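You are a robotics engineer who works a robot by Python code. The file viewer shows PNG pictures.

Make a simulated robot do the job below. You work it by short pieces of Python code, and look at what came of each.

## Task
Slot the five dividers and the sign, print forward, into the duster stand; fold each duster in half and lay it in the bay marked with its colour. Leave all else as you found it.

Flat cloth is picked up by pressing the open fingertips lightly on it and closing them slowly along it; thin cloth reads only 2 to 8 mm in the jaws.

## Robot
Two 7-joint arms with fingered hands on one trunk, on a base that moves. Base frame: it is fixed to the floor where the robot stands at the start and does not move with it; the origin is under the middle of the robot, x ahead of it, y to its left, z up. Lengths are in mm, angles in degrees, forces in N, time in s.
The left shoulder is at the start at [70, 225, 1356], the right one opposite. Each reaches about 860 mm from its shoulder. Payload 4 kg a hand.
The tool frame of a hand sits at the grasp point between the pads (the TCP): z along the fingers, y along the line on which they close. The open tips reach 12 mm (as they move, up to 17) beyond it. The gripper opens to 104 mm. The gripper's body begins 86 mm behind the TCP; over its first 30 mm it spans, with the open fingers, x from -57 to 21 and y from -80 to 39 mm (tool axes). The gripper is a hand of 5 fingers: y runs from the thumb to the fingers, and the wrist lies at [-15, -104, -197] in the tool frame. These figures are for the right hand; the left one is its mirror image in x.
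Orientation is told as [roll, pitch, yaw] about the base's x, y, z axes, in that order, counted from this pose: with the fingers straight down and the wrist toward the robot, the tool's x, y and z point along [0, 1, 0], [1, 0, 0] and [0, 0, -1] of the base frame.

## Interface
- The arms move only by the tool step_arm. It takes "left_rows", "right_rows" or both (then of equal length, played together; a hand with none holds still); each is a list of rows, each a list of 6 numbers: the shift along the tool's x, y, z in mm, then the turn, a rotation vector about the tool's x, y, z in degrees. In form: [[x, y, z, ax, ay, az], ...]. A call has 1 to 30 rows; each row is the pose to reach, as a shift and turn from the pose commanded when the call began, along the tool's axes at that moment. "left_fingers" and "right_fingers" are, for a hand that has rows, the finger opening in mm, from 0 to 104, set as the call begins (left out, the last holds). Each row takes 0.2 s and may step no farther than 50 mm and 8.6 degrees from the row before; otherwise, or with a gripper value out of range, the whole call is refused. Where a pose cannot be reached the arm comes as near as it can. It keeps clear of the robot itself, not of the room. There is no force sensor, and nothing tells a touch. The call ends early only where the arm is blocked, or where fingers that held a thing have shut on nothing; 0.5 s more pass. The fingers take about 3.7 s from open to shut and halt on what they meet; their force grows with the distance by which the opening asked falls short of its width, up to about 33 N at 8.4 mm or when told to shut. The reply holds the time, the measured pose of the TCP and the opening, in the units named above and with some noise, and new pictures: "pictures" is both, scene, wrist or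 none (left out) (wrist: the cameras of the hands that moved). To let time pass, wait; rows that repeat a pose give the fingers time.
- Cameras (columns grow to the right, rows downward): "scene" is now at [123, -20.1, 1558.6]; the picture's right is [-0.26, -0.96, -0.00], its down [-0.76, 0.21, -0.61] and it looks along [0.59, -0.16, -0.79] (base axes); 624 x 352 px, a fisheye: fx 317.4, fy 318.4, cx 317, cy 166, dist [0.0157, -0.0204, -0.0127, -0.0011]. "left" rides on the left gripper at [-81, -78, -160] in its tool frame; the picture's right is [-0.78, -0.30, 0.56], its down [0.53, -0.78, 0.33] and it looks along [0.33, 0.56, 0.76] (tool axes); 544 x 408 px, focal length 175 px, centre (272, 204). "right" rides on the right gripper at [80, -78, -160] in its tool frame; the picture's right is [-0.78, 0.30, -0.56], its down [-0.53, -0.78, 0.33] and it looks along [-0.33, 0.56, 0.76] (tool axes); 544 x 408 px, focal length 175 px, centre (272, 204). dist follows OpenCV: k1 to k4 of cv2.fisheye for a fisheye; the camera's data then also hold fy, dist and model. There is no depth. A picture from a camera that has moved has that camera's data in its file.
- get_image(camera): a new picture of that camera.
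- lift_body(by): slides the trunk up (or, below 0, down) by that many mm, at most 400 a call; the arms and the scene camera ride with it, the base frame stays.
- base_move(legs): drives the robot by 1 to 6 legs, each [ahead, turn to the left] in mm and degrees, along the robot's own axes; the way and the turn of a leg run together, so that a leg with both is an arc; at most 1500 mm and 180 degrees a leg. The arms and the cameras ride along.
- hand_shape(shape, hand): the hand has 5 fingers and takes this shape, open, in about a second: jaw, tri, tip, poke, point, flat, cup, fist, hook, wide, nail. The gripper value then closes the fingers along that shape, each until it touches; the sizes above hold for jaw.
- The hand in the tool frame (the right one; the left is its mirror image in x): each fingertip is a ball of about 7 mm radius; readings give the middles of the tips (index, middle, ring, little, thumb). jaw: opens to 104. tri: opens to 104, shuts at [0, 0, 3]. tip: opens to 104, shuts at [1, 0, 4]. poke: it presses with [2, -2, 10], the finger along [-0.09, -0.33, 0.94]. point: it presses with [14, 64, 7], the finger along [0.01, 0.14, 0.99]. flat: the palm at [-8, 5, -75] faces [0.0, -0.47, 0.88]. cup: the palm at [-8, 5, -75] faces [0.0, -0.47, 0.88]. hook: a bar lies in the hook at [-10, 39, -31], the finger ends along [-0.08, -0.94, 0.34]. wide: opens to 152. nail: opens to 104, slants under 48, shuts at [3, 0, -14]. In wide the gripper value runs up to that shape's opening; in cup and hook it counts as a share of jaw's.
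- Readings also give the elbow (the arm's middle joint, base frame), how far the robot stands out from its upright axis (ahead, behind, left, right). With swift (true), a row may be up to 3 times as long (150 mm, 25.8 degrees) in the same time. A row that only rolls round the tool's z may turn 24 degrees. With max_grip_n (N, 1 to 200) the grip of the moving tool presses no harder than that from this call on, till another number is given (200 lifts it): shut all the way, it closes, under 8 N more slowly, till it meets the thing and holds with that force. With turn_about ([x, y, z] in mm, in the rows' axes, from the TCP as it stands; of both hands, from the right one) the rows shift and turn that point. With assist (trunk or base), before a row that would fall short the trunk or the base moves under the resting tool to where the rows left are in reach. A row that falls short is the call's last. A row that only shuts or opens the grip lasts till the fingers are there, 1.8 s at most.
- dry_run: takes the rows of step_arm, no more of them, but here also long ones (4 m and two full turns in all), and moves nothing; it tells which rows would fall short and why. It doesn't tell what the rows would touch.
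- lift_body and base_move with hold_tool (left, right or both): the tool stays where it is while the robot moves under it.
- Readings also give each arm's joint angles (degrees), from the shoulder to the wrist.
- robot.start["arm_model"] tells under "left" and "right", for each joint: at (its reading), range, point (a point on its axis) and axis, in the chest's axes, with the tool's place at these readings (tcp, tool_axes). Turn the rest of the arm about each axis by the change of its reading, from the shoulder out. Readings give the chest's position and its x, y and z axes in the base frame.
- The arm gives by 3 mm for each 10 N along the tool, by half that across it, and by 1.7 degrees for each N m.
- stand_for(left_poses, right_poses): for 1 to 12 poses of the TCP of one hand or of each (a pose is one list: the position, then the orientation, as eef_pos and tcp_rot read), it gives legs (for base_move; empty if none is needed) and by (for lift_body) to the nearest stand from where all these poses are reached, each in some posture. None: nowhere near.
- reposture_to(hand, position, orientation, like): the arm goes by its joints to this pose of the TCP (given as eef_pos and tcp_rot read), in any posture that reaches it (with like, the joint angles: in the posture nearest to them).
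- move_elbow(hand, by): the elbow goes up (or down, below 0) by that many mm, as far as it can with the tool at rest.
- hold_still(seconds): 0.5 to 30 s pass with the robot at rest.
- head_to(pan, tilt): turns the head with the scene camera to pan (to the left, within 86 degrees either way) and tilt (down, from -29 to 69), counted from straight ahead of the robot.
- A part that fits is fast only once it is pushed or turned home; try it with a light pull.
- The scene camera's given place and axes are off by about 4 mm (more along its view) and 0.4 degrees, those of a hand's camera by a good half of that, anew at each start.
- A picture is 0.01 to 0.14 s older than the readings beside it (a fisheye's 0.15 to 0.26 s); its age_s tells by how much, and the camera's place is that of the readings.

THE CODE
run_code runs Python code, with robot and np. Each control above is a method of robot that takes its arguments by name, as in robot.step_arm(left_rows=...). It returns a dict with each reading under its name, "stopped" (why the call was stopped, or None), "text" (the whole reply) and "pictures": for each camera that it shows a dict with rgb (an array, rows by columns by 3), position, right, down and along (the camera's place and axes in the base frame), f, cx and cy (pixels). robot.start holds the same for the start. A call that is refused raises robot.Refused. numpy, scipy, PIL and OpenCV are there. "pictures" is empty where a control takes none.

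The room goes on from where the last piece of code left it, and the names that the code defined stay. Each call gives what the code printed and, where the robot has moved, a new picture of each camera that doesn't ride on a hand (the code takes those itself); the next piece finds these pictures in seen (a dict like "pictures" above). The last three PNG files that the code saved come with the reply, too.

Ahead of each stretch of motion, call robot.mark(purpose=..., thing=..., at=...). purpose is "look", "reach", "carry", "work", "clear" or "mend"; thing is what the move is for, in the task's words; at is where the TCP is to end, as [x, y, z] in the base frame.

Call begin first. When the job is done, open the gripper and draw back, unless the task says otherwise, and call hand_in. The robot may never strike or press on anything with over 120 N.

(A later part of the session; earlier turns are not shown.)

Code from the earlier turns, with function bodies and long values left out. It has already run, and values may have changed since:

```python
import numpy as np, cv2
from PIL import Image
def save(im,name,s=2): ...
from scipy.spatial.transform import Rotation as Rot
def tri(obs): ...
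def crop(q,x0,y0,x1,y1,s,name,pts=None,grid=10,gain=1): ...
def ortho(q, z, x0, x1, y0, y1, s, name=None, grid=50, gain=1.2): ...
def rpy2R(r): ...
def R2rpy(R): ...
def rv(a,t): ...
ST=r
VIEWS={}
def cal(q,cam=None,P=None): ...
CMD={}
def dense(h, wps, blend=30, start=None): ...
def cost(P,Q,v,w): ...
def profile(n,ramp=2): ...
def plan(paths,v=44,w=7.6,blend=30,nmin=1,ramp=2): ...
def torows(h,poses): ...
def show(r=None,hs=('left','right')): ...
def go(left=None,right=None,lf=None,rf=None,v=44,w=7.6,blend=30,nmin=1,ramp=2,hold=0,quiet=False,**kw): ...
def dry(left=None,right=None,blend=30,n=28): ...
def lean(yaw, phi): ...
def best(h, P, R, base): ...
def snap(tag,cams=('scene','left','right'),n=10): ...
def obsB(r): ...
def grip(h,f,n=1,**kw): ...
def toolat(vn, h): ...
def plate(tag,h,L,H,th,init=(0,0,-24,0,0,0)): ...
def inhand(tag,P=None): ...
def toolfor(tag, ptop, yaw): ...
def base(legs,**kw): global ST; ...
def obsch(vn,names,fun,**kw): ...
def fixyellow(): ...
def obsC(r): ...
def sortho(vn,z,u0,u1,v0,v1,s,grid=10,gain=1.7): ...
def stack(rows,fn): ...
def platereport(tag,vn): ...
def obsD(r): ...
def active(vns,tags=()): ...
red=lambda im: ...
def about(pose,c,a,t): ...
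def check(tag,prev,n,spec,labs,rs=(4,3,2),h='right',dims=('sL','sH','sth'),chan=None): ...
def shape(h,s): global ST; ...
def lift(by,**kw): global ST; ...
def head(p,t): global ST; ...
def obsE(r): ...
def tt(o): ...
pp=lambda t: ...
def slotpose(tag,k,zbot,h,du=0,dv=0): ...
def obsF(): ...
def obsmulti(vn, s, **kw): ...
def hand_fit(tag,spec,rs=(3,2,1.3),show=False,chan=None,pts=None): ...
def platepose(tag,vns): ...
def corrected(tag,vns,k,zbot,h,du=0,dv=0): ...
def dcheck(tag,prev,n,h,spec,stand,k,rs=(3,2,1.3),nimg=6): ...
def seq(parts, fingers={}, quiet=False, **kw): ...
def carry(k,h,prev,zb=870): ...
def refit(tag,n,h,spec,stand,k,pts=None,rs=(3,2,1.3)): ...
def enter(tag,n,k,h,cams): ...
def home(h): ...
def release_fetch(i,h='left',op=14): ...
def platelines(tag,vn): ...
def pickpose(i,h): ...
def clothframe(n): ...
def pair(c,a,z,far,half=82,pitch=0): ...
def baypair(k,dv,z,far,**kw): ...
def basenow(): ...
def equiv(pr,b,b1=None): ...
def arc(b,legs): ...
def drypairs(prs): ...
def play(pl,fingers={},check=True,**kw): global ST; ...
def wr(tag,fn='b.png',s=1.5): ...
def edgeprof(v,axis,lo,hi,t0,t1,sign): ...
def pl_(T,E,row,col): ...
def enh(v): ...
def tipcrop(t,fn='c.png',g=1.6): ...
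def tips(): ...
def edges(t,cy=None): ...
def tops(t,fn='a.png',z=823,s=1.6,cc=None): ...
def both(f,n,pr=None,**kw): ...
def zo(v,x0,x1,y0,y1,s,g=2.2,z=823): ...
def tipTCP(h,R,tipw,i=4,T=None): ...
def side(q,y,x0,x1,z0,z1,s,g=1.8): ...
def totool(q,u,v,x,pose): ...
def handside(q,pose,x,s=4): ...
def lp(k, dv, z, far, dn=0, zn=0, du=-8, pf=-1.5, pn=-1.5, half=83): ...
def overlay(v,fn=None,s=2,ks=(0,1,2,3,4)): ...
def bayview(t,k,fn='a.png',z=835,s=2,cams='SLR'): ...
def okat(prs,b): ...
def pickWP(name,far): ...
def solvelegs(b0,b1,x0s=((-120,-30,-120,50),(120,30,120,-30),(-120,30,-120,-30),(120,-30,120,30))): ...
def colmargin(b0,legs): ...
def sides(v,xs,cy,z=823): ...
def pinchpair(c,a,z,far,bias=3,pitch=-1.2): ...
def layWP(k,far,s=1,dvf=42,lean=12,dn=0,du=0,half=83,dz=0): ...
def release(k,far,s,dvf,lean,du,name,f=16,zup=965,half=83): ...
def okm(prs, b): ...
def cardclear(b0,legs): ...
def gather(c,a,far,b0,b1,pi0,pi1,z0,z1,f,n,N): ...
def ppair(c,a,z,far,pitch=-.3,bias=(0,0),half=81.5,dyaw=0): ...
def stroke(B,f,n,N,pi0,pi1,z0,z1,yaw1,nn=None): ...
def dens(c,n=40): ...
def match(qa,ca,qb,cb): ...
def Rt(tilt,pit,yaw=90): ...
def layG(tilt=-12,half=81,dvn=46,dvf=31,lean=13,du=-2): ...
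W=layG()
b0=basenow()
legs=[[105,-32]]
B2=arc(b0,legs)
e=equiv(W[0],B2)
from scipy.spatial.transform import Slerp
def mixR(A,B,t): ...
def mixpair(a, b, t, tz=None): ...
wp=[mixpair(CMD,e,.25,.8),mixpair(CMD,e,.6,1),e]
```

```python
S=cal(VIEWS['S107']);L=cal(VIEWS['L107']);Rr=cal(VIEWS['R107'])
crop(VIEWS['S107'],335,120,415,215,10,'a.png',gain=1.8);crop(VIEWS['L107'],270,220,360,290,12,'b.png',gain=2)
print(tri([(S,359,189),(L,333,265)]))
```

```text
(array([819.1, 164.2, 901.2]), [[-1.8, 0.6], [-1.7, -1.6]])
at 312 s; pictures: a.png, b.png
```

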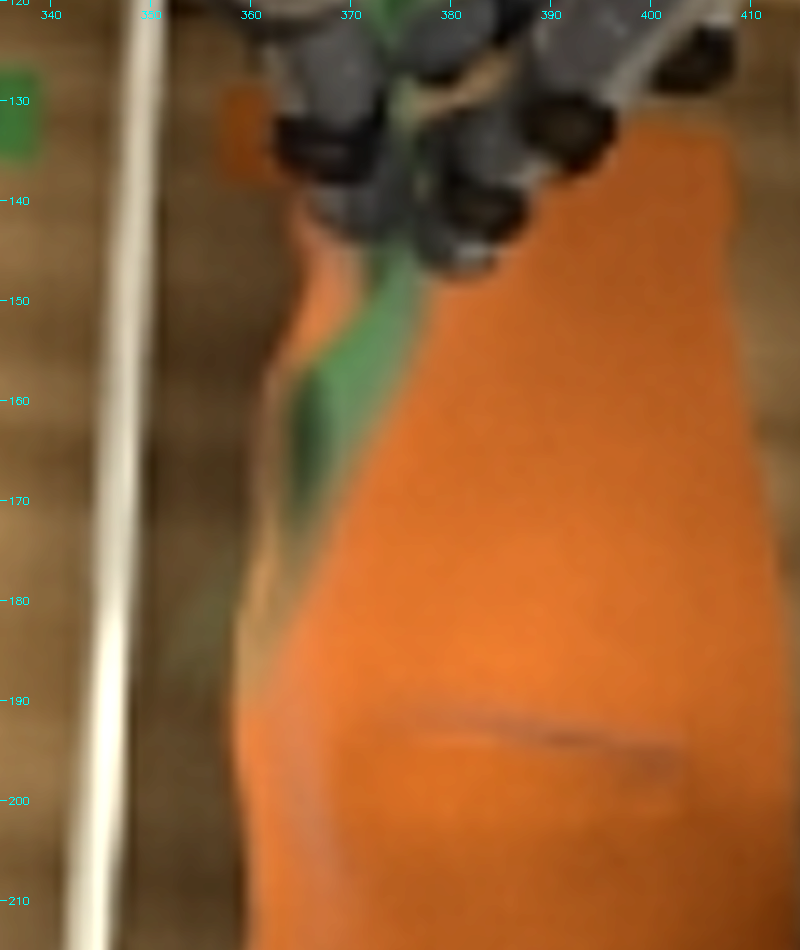

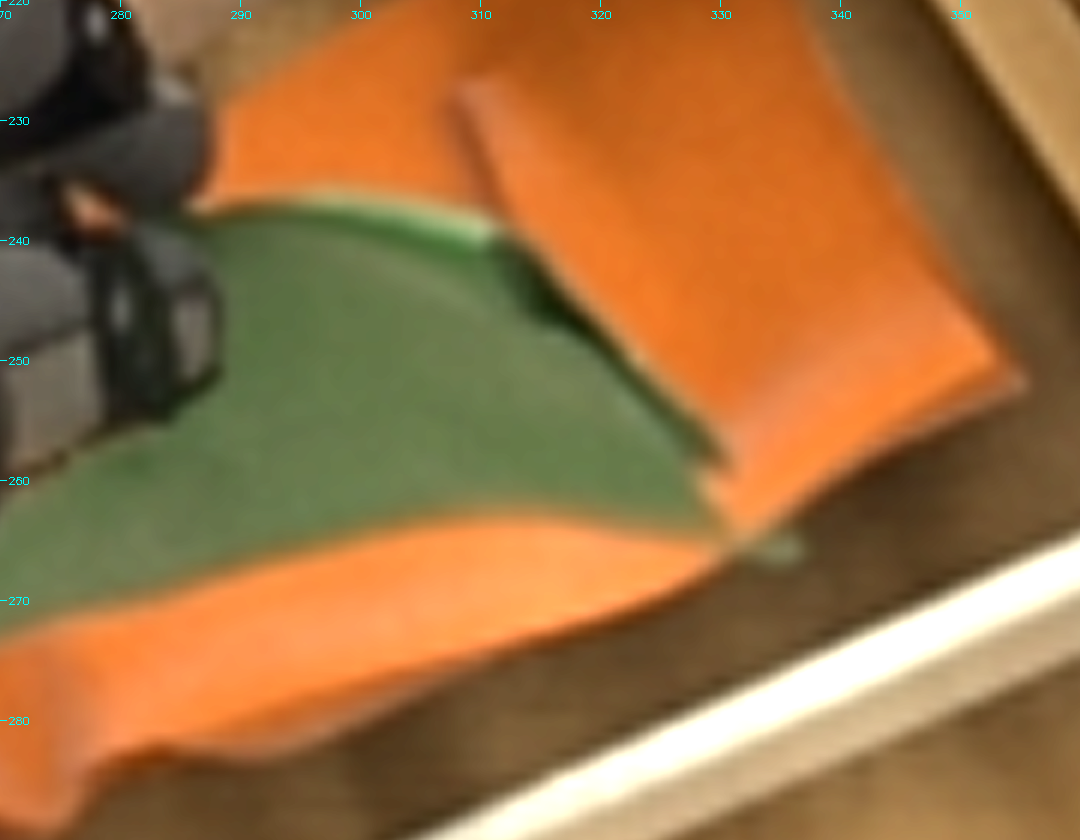

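```python
W=layG()
W[1]={h:(W[1][h][0]+[0,-12,5],W[1][h][1]) for h in W[1]}
seq([({h:[w[h] for w in W[1:]] for h in W[0]},dict(v=17,w=4,ramp=3,blend=25))])
tips()
snap(108);wr(108);bayview(108,2,'a.png')
```

```text
left [819.6, 321.3, 849.1] [0.1, 11.5, -89.6] open 0.0 q [57.2, 27.2, -79.4, 95.8, 77.1, -67.8, -41.3] elb [629.0, 617.0, 1086.0] err [ 0.8 -0.1 -0.4]
right [981.0, 307.5, 850.8] [-12.4, -14.1, 93.4] open 0.0 q [57.5, 31.5, -80.3, 78.7, 94.9, -29.9, -54.1] elb [806.0, -100.0, 1093.0] err [ 0.  -0.3  0.3]
t 316.2 chest [403.1, 188.5, 1246.4] stopped None
left open 0.0 tool [[-6.0, 2.5, 4.0], [10.3, 3.0, 5.1], [27.6, -0.4, 0.1], [42.6, 1.0, -11.8], [0.4, -10.6, 4.0]] bottom z [837.7 836.5 842.1 853.5 840.3]
right open 0.0 tool [[8.0, 5.2, 4.1], [-12.0, 4.2, 3.6], [-27.6, 0.0, 1.5], [-42.6, 2.4, -12.2], [-0.6, -6.9, 2.1]] bottom z [839.5 843.9 848.1 864.8 840.3]
at 316 s; pictures: scene, b.png, a.png
```

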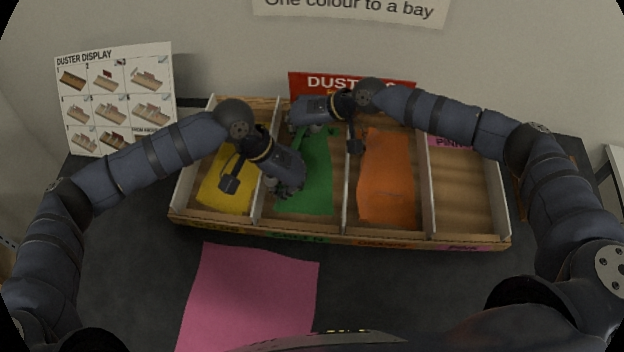

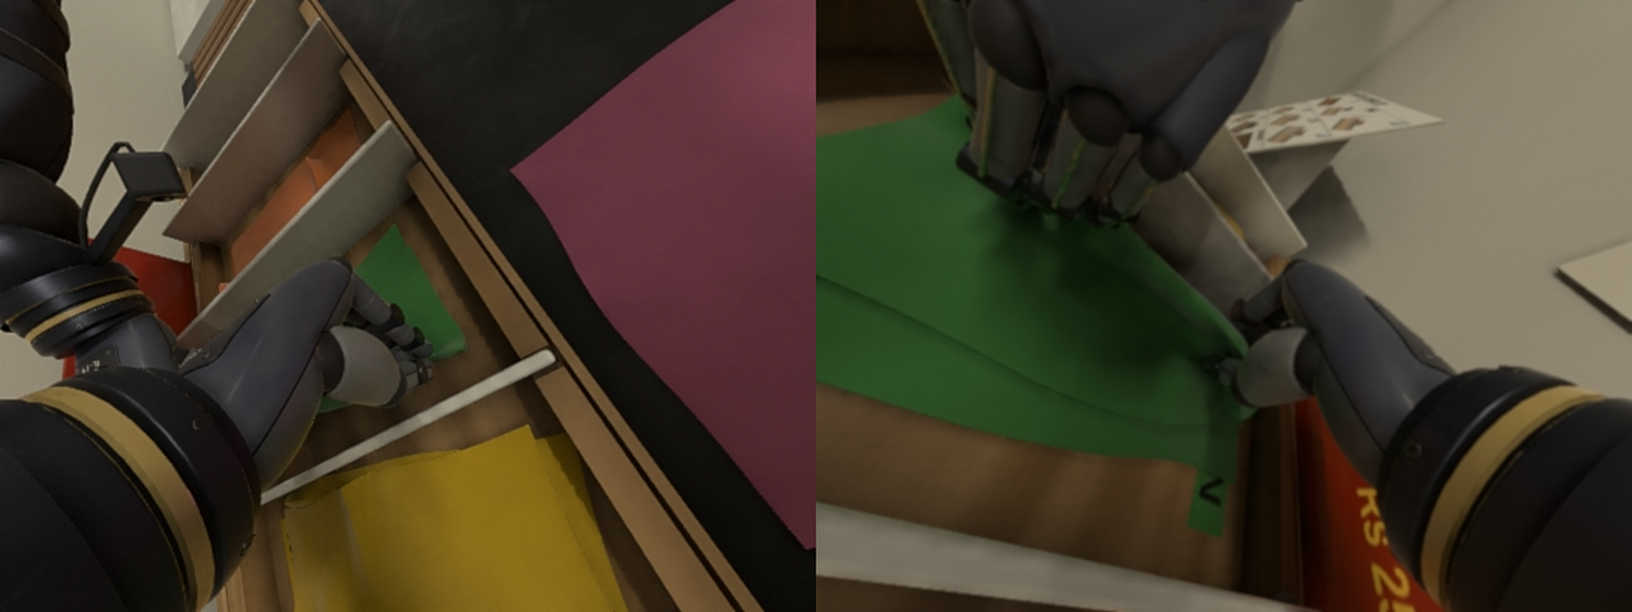

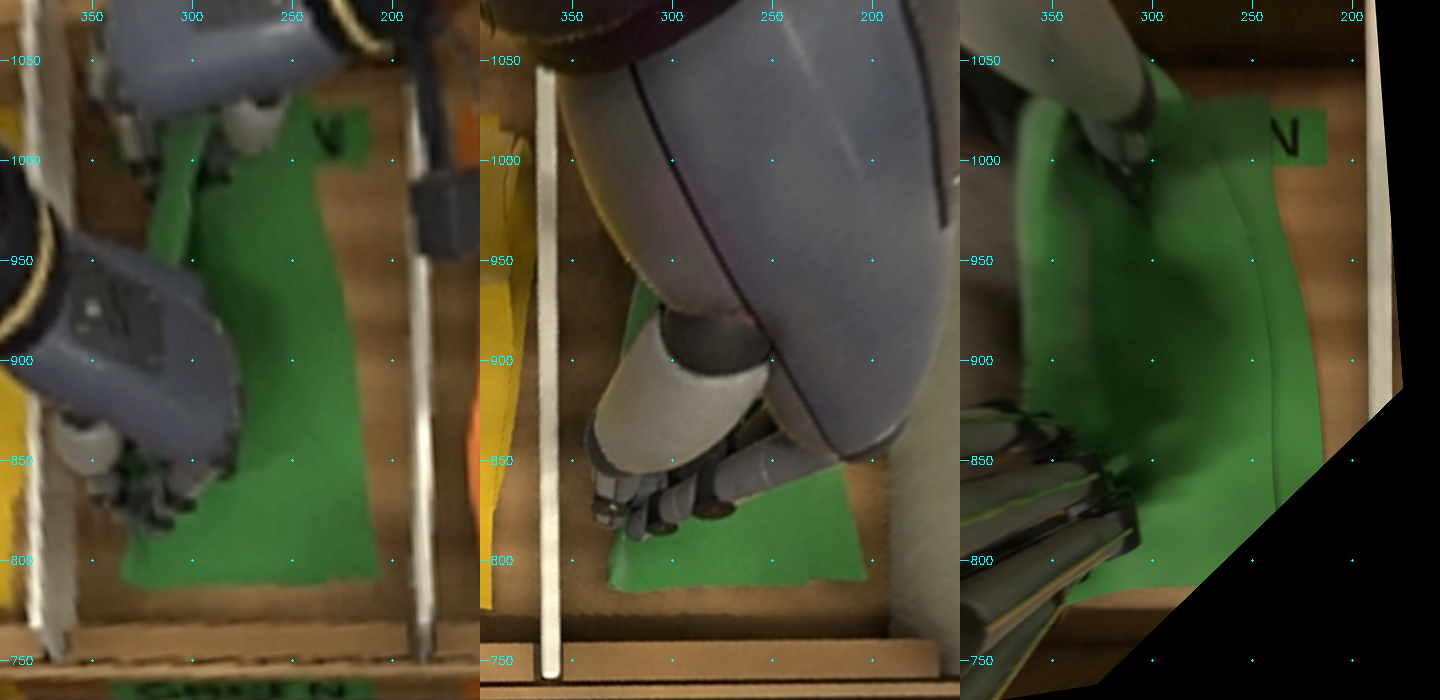

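```python
w0={h:(CMD[h][0]+[0,0,1.5],CMD[h][1]) for h in CMD}
w1={h:(CMD[h][0]+[0,-1,42],CMD[h][1]) for h in CMD}
w2={'left':(np.array([790,335,985.]),rpy2R((0,0,-89))@rv([1,0,0],2)),'right':(np.array([965,290,915.]),Rt(0,-6,91))}
robot.mark(purpose='clear',thing='green duster',at=w2['right'][0].tolist())
seq([({h:[w0[h]] for h in w0},dict(v=4,nmin=3,ramp=1)),({h:[w1[h],w2[h]] for h in w0},dict(v=20,w=4,ramp=2))],fingers={'left':16,'right':24})
tips()
snap(109);wr(109);bayview(109,2,'a.png')
```

```text
left [790.6, 334.6, 985.3] [-0.1, 1.9, -89.2] open 17.5 q [63.5, 37.5, -68.3, 111.3, 92.7, -73.1, -36.7] elb [607.0, 666.0, 1130.0] err [ 0.6 -0.4  0.3]
right [965.7, 289.7, 914.7] [0.3, -6.2, 91.0] open 23.2 q [67.4, 32.6, -80.6, 81.6, 97.8, -47.7, -39.4] elb [827.0, -101.0, 1137.0] err [ 0.7 -0.3 -0.3]
t 319.7 chest [403.2, 188.6, 1245.0] stopped None
left open 17.5 tool [[-5.5, 14.9, 3.5], [10.7, 14.9, 4.1], [27.3, 14.5, 0.8], [42.8, 18.0, -11.8], [0.4, -15.8, 3.1]] bottom z [974.3 973.7 977.  989.4 975.7]
right open 23.2 tool [[6.4, 18.9, 3.8], [-11.1, 18.5, 3.5], [-26.7, 20.4, 0.8], [-42.8, 20.4, -12.0], [-1.0, -18.7, 3.8]] bottom z [906.  906.2 909.  921.6 901.9]
at 320 s; pictures: scene, b.png, a.png
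```

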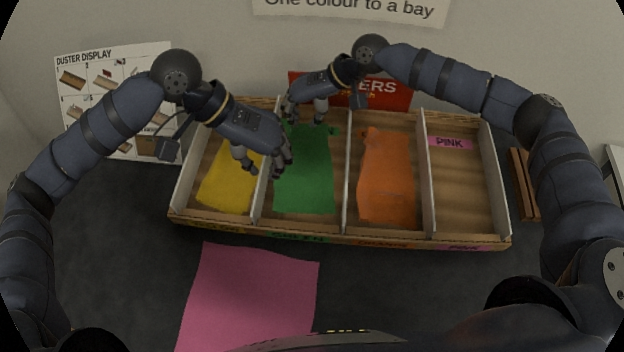

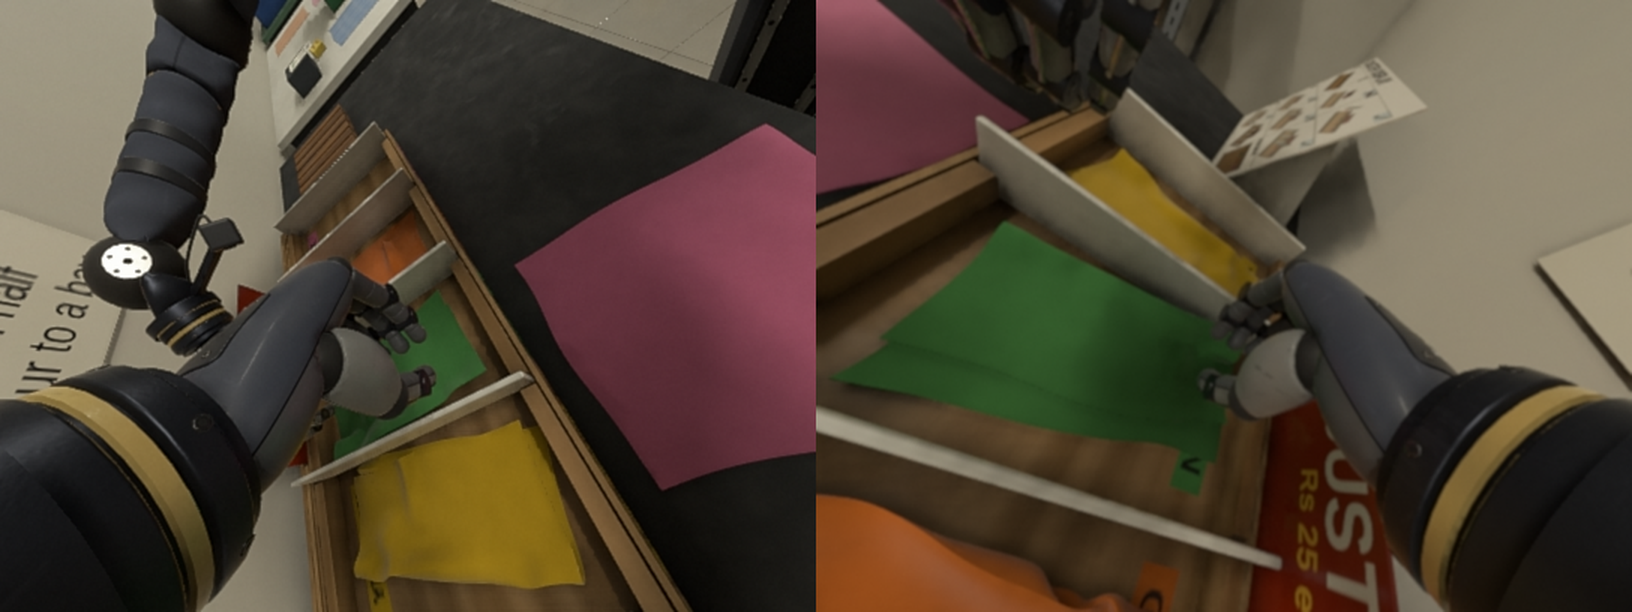

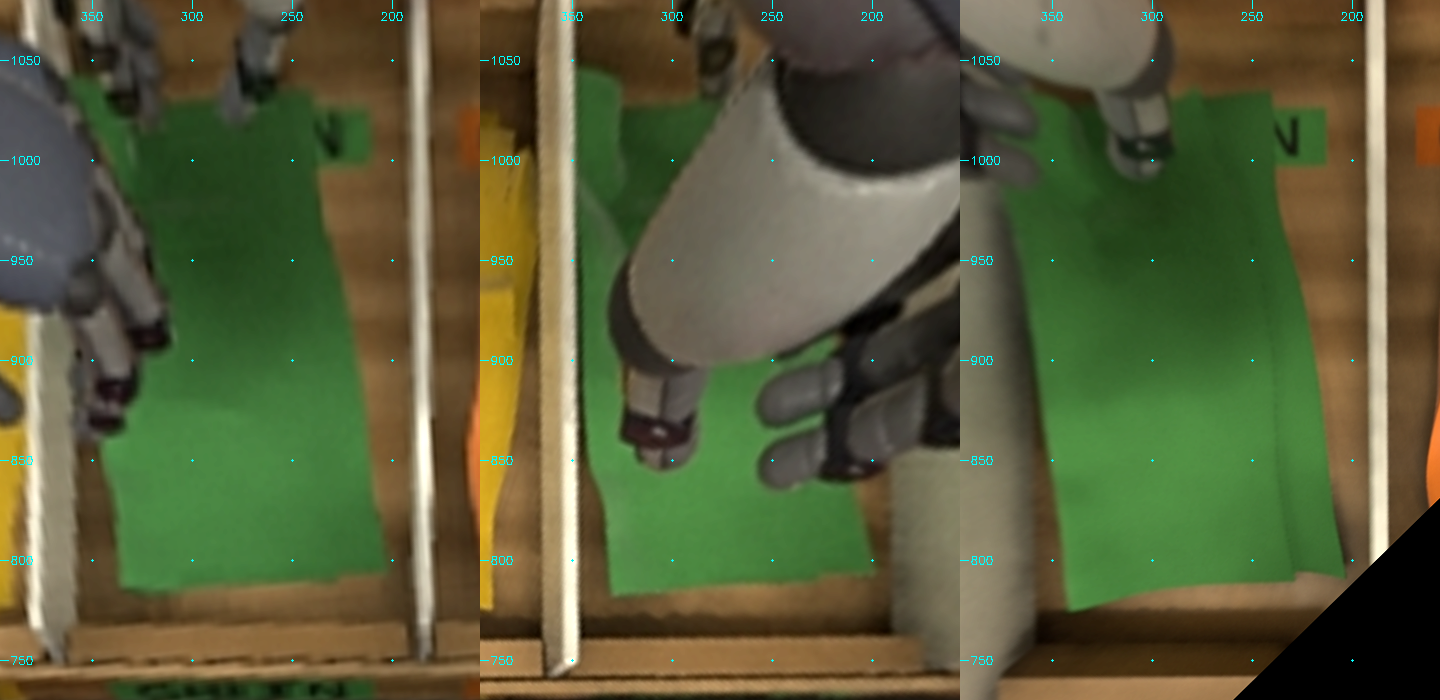

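```python
def enh(v,z,x0,x1,y0,y1,s=3):
    o=ortho(cal(VIEWS[v]),z,x0,x1,y0,y1,s,gain=1,grid=0)
    g=o[...,1].astype(np.float32);g=(g+3)/(cv2.GaussianBlur(g,(0,0),8*s)+3);g=np.clip((g-1)*700+128,0,255).astype(np.uint8)
    g=cv2.cvtColor(g,cv2.COLOR_GRAY2RGB)
    for x in range(int(np.ceil(x0/50))*50,int(x1),50):
        r=int((x1-x)*s);cv2.putText(g,str(x),(2,r+4),0,.4,(0,255,255),1)
        for y in range(int(np.ceil(y0/50))*50,int(y1),50):
            cv2.circle(g,(int((y1-y)*s),r),2,(255,0,0),-1)
            if x-x0<50:cv2.putText(g,str(y),(int((y1-y)*s)-12,12),0,.4,(0,255,255),1)
    return g
Image.fromarray(np.hstack([enh('R109',836,750,1060,180,375),enh('S109',836,750,1060,180,375)])).save('a.png')
Rs=Rt(0,-6,91)
for y in(266,240): 
    P=tipTCP('right',Rs,[925,y,842.5]);print(P, (P+np.array(ST['right_fingertips'])@Rs.T).round(1)[:,2]-7)
```

```text
[923.68251238 284.18012687 848.23386547] [839.4 839.7 842.6 855.3 835.5]
[923.68251238 258.18012687 848.23386547] [839.4 839.7 842.6 855.3 835.5]
at 320 s; pictures: a.png
```

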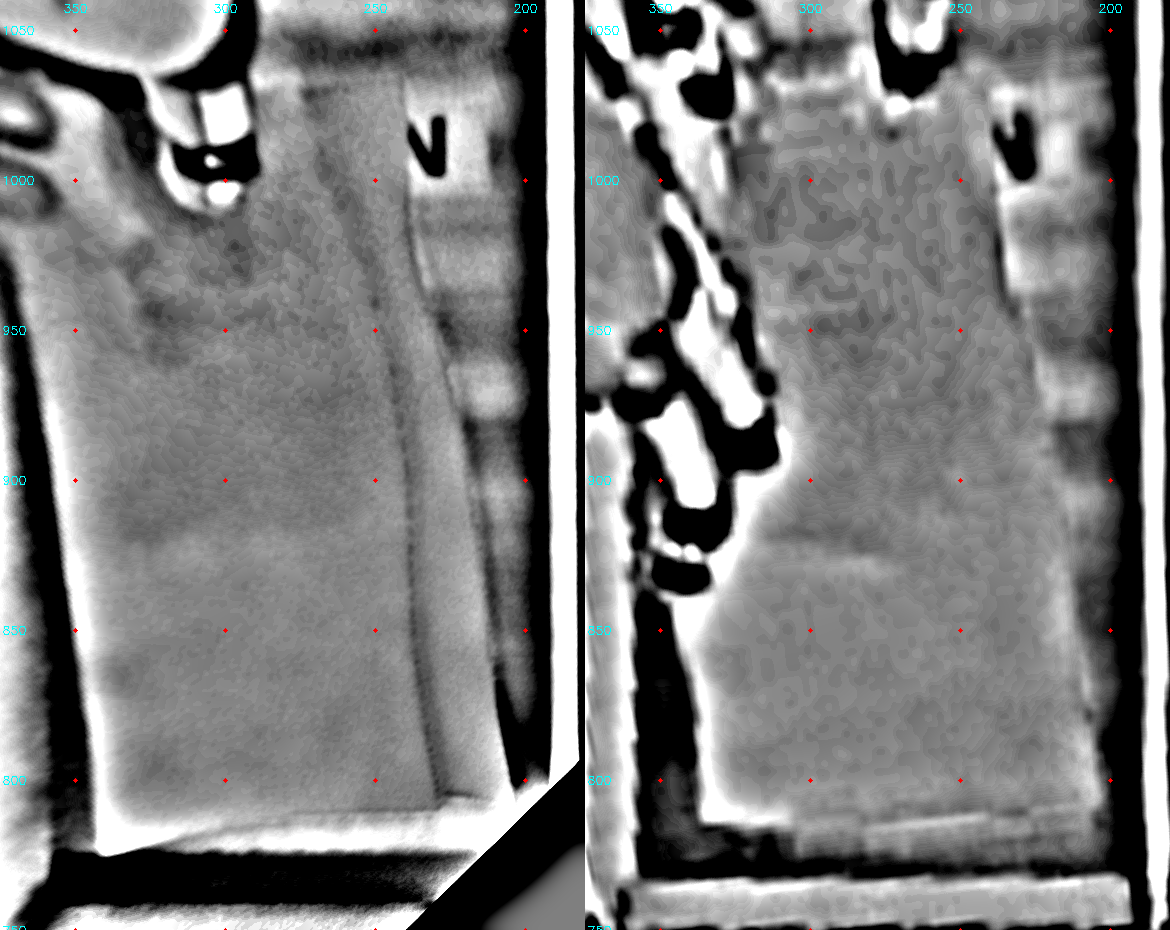

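```python
Rs=Rt(0,-8,91)
A=tipTCP('right',Rs,[930,270,842.5]);B=tipTCP('right',Rs,[930,245,842.5])
robot.mark(purpose='work',thing='green duster',at=B.round(0).tolist())
seq([({'right':[(A+[3,0,18],Rs),(A,Rs)]},dict(v=16,w=4,ramp=3,blend=10)),({'right':[(B,Rs)]},dict(v=5,ramp=1))])
tips()
snap(110)
Image.fromarray(np.hstack([enh('R110',836,750,1060,180,375),enh('S110',836,750,1060,180,375)])).save('b.png');bayview(110,2,'a.png')
```

```text
right [929.3, 262.2, 849.1] [0.0, -7.9, 91.0] open 24.4 q [59.6, 37.6, -83.4, 86.7, 96.1, -38.8, -43.0] elb [803.0, -132.0, 1109.0] err [ 0.6 -0.8  0.2]
t 322.9 chest [403.0, 188.4, 1245.4] stopped None
left open 17.5 tool [[-5.5, 14.9, 3.5], [10.7, 14.9, 4.1], [27.3, 14.5, 0.8], [42.8, 18.0, -11.8], [0.4, -15.8, 3.1]] bottom z [974.  973.3 976.6 989.  975.5]
right open 24.4 tool [[6.4, 18.9, 3.8], [-11.1, 18.5, 3.5], [-26.7, 20.4, 0.8], [-42.8, 20.4, -12.0], [-0.3, -20.0, 2.9]] bottom z [840.9 841.2 844.1 856.8 836.5]
at 323 s; pictures: scene, b.png, a.png
```

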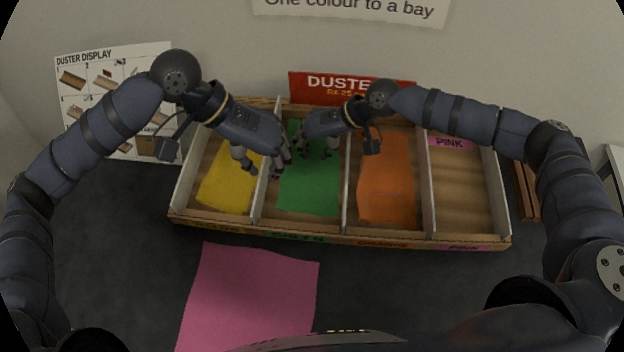

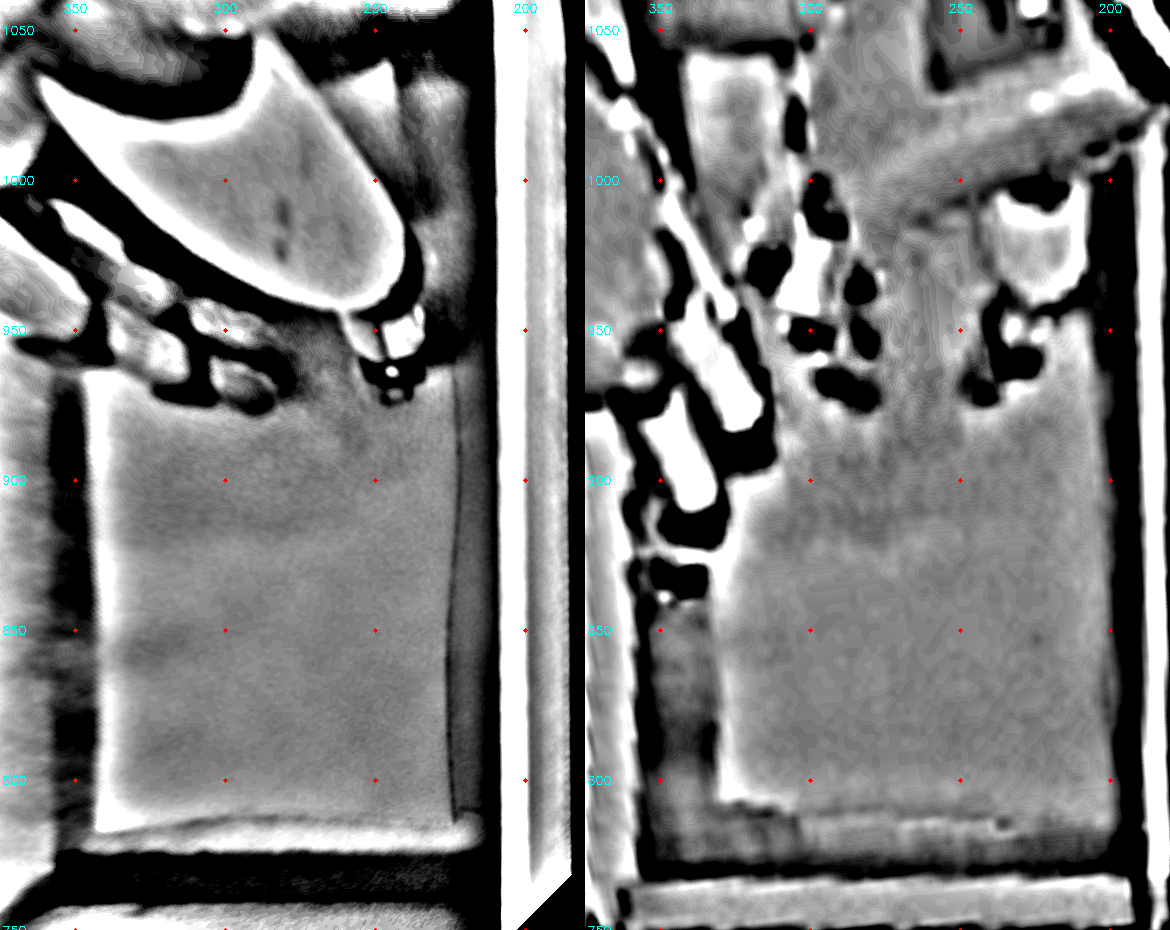

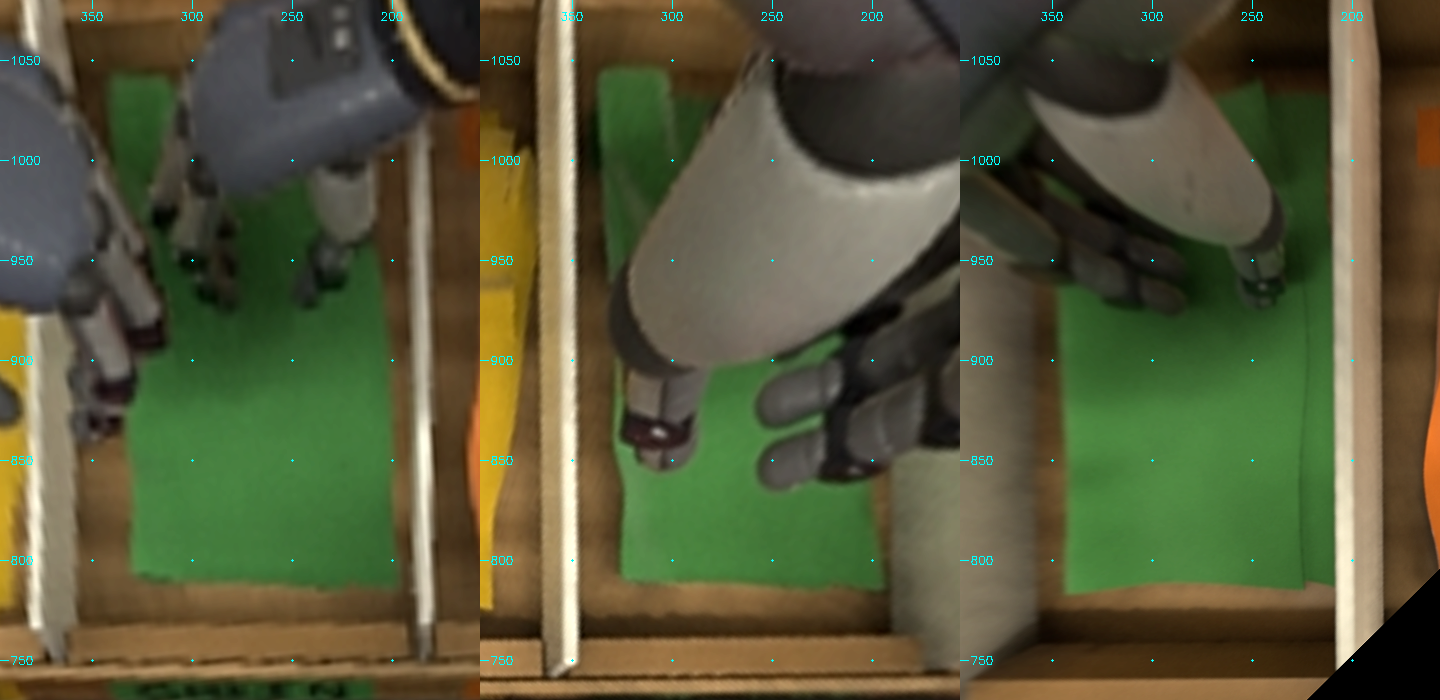

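```python
P,R=CMD['right']
robot.mark(purpose='clear',thing='green duster',at=[1000,275,945])
go(right=[(P+[0,0,25],R),(np.array([1000,275,945.]),Rt(0,-3,91))],v=20,w=4,ramp=2,blend=15)
snap(111)
Image.fromarray(np.hstack([enh('R111',836,750,1060,180,375),enh('S111',836,750,1060,180,375),enh('L111',836,750,1060,180,375)])).save('b.png');bayview(111,2,'a.png')
crop(VIEWS['R111'],60,120,330,330,5,'c.png',gain=2.2)
```

```text
right [1000.4, 274.7, 945.1] [0.2, -3.3, 91.1] open 24.5 q [72.3, 31.3, -80.3, 75.2, 101.6, -54.3, -42.8] elb [836.0, -91.0, 1160.0] err [ 0.4 -0.3  0.1]
t 325.1 chest [403.1, 188.4, 1245.4] stopped None
at 325 s; pictures: scene, b.png, a.png, c.png
```

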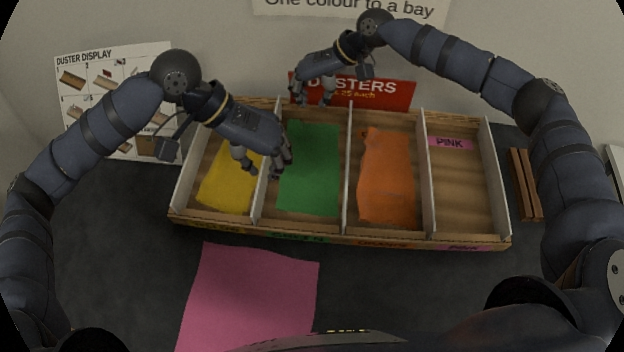

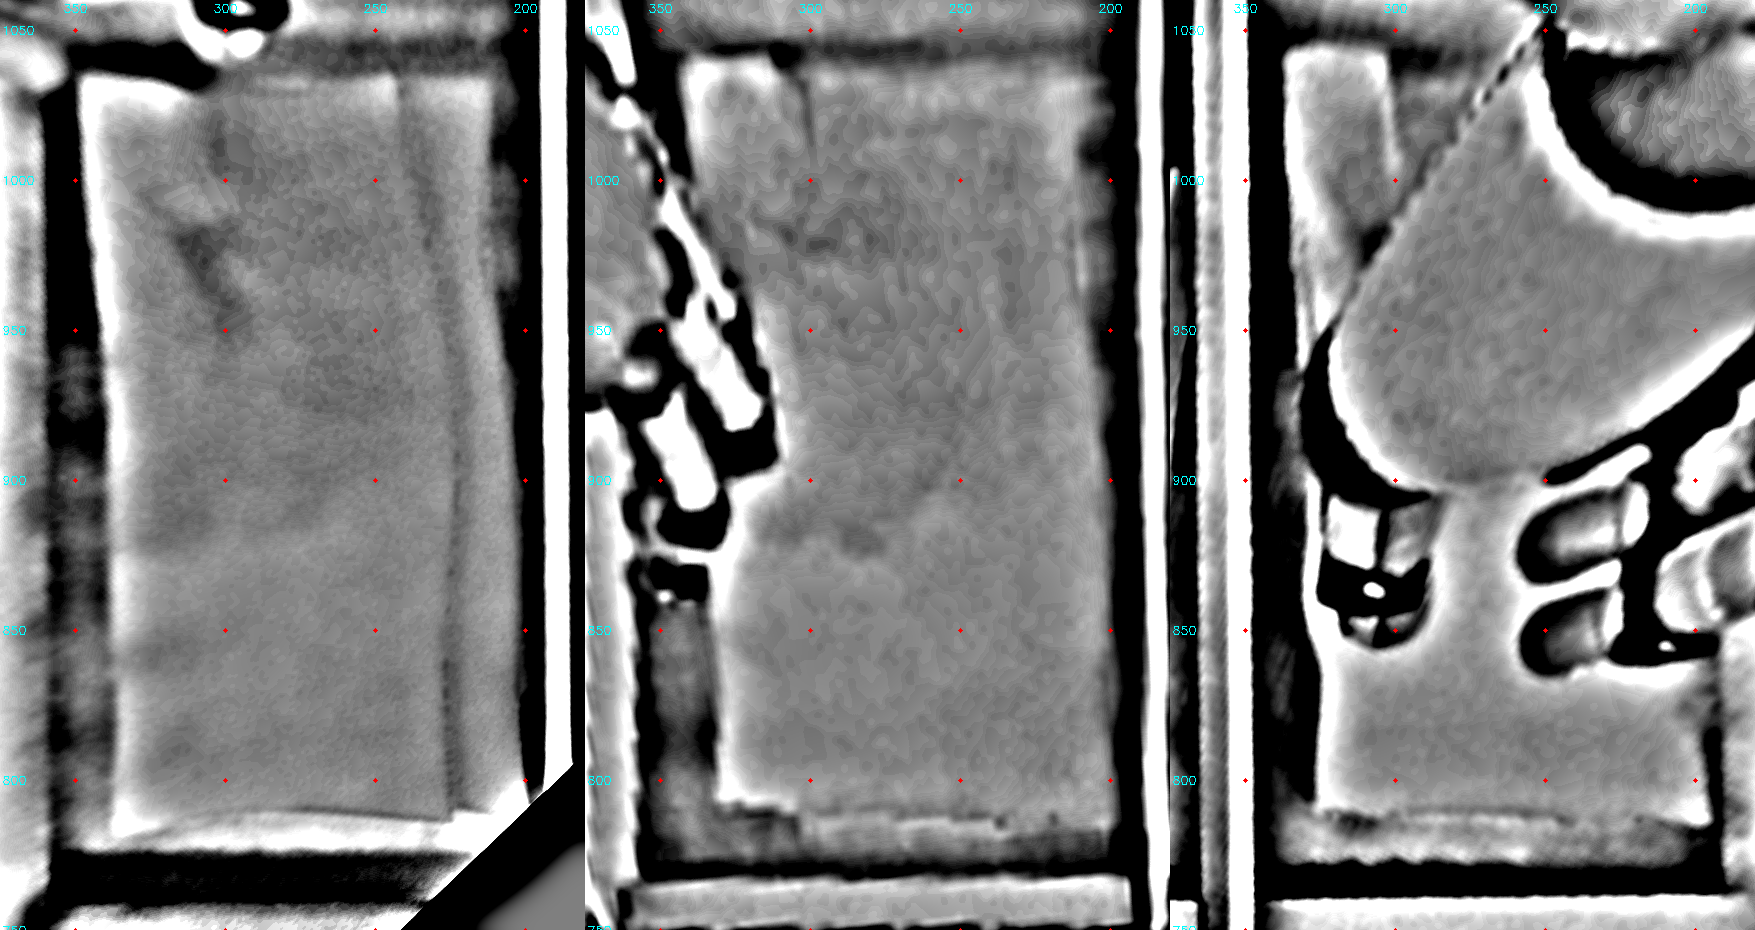

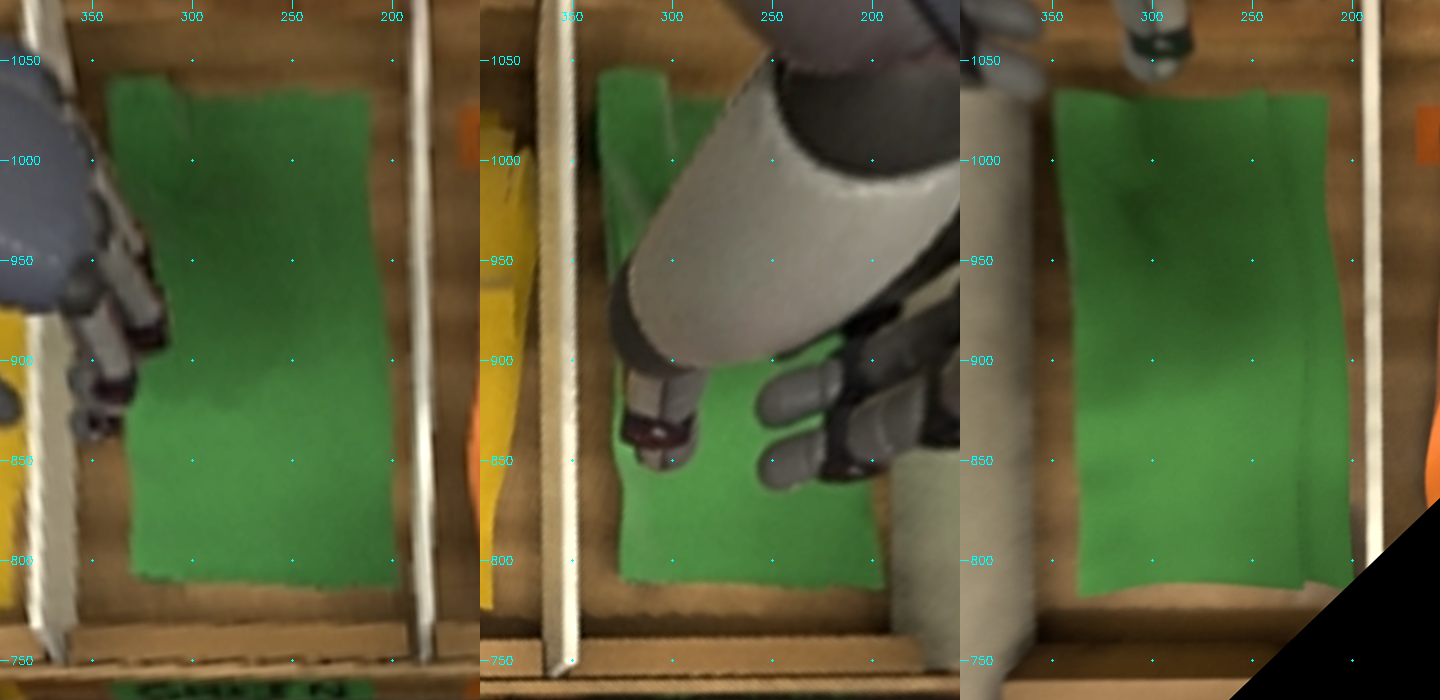

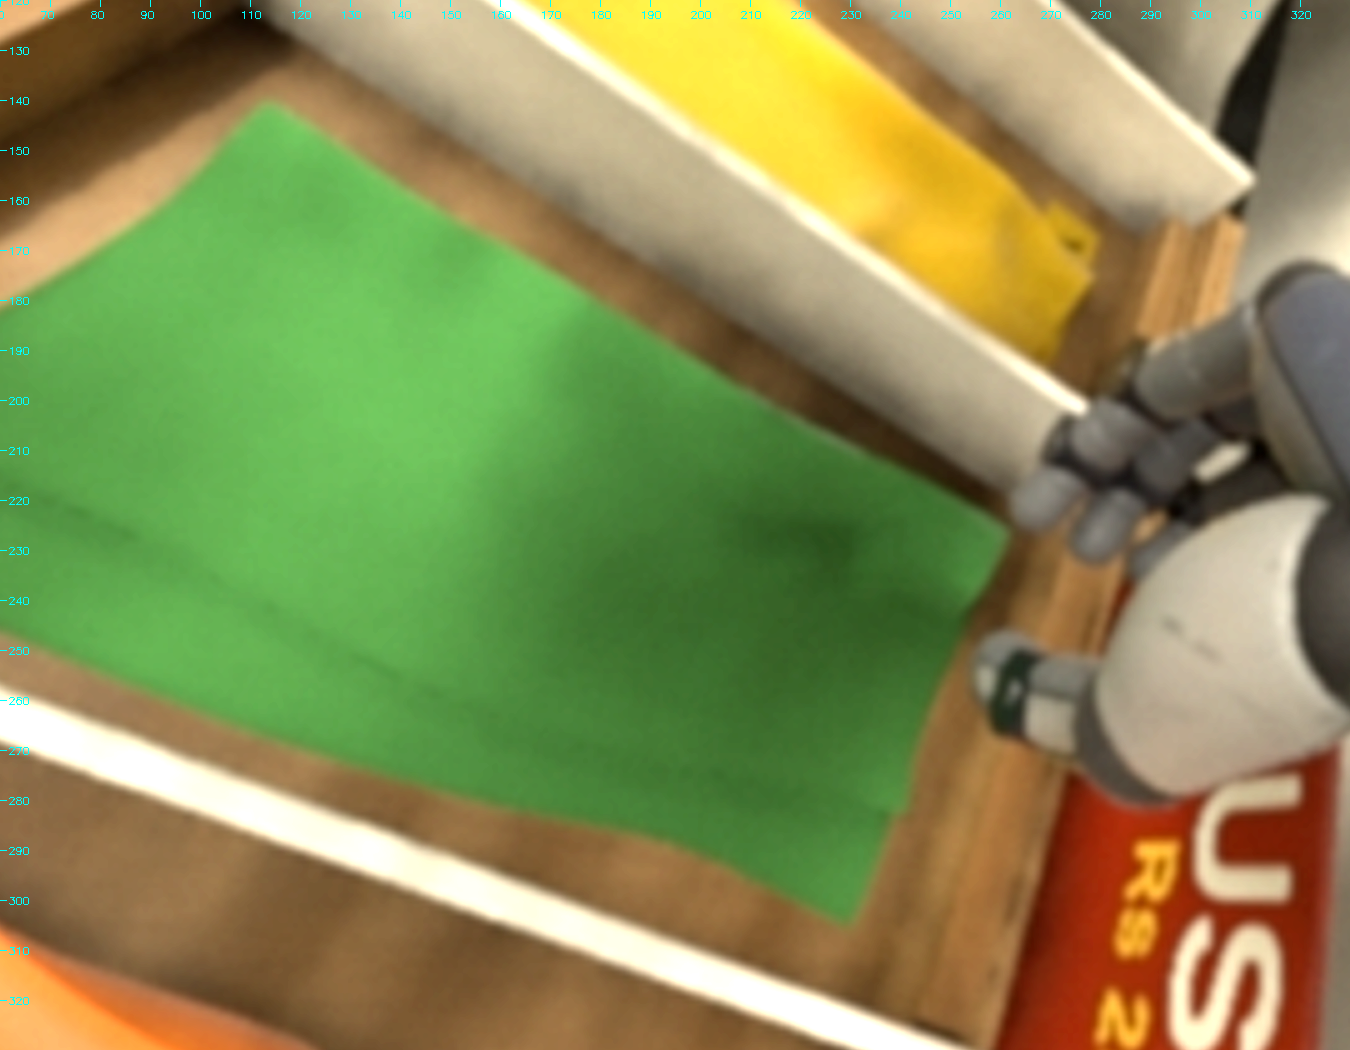

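```python
Rs=Rt(0,-9,91)
A=tipTCP('right',Rs,[1000,256,844.3]);B=tipTCP('right',Rs,[1000,243,844.3])
print((A+np.array(ST['right_fingertips'])@Rs.T).round(1))
robot.mark(purpose='work',thing='green duster',at=B.round(0).tolist())
seq([({'right':[(A+[0,0,18],Rs),(A,Rs)]},dict(v=16,w=4,ramp=3,blend=10)),({'right':[(B,Rs)]},dict(v=3.5,ramp=1))])
tips()
snap(112)
Image.fromarray(np.hstack([enh('R112',836,750,1060,180,375),enh('S112',836,750,1060,180,375)])).save('b.png');bayview(112,2,'a.png')
```

```text
[[ 992.6  294.4  849.5]
 [1010.1  294.3  849.7]
 [1025.7  296.   852.7]
 [1041.8  294.3  865.3]
 [1000.   256.   844.3]]
right [1000.1, 261.5, 850.1] [-0.1, -8.9, 90.7] open 24.5 q [59.8, 30.9, -76.6, 68.1, 105.9, -46.6, -58.9] elb [813.0, -95.0, 1101.0] err [ 0.7 -0.8 -0.2]
t 328.2 chest [403.1, 188.4, 1244.8] stopped None
left open 17.5 tool [[-5.5, 14.9, 3.5], [10.7, 14.9, 4.1], [27.3, 14.5, 0.8], [42.8, 18.0, -11.8], [0.4, -15.8, 3.1]] bottom z [973.9 973.2 976.5 988.9 975.4]
right open 24.5 tool [[6.4, 18.9, 3.8], [-11.1, 18.5, 3.5], [-26.7, 20.4, 0.8], [-42.8, 20.4, -12.0], [-0.3, -20.0, 2.9]] bottom z [842.3 842.5 845.5 858.2 837.1]
at 328 s; pictures: scene, b.png, a.png
```

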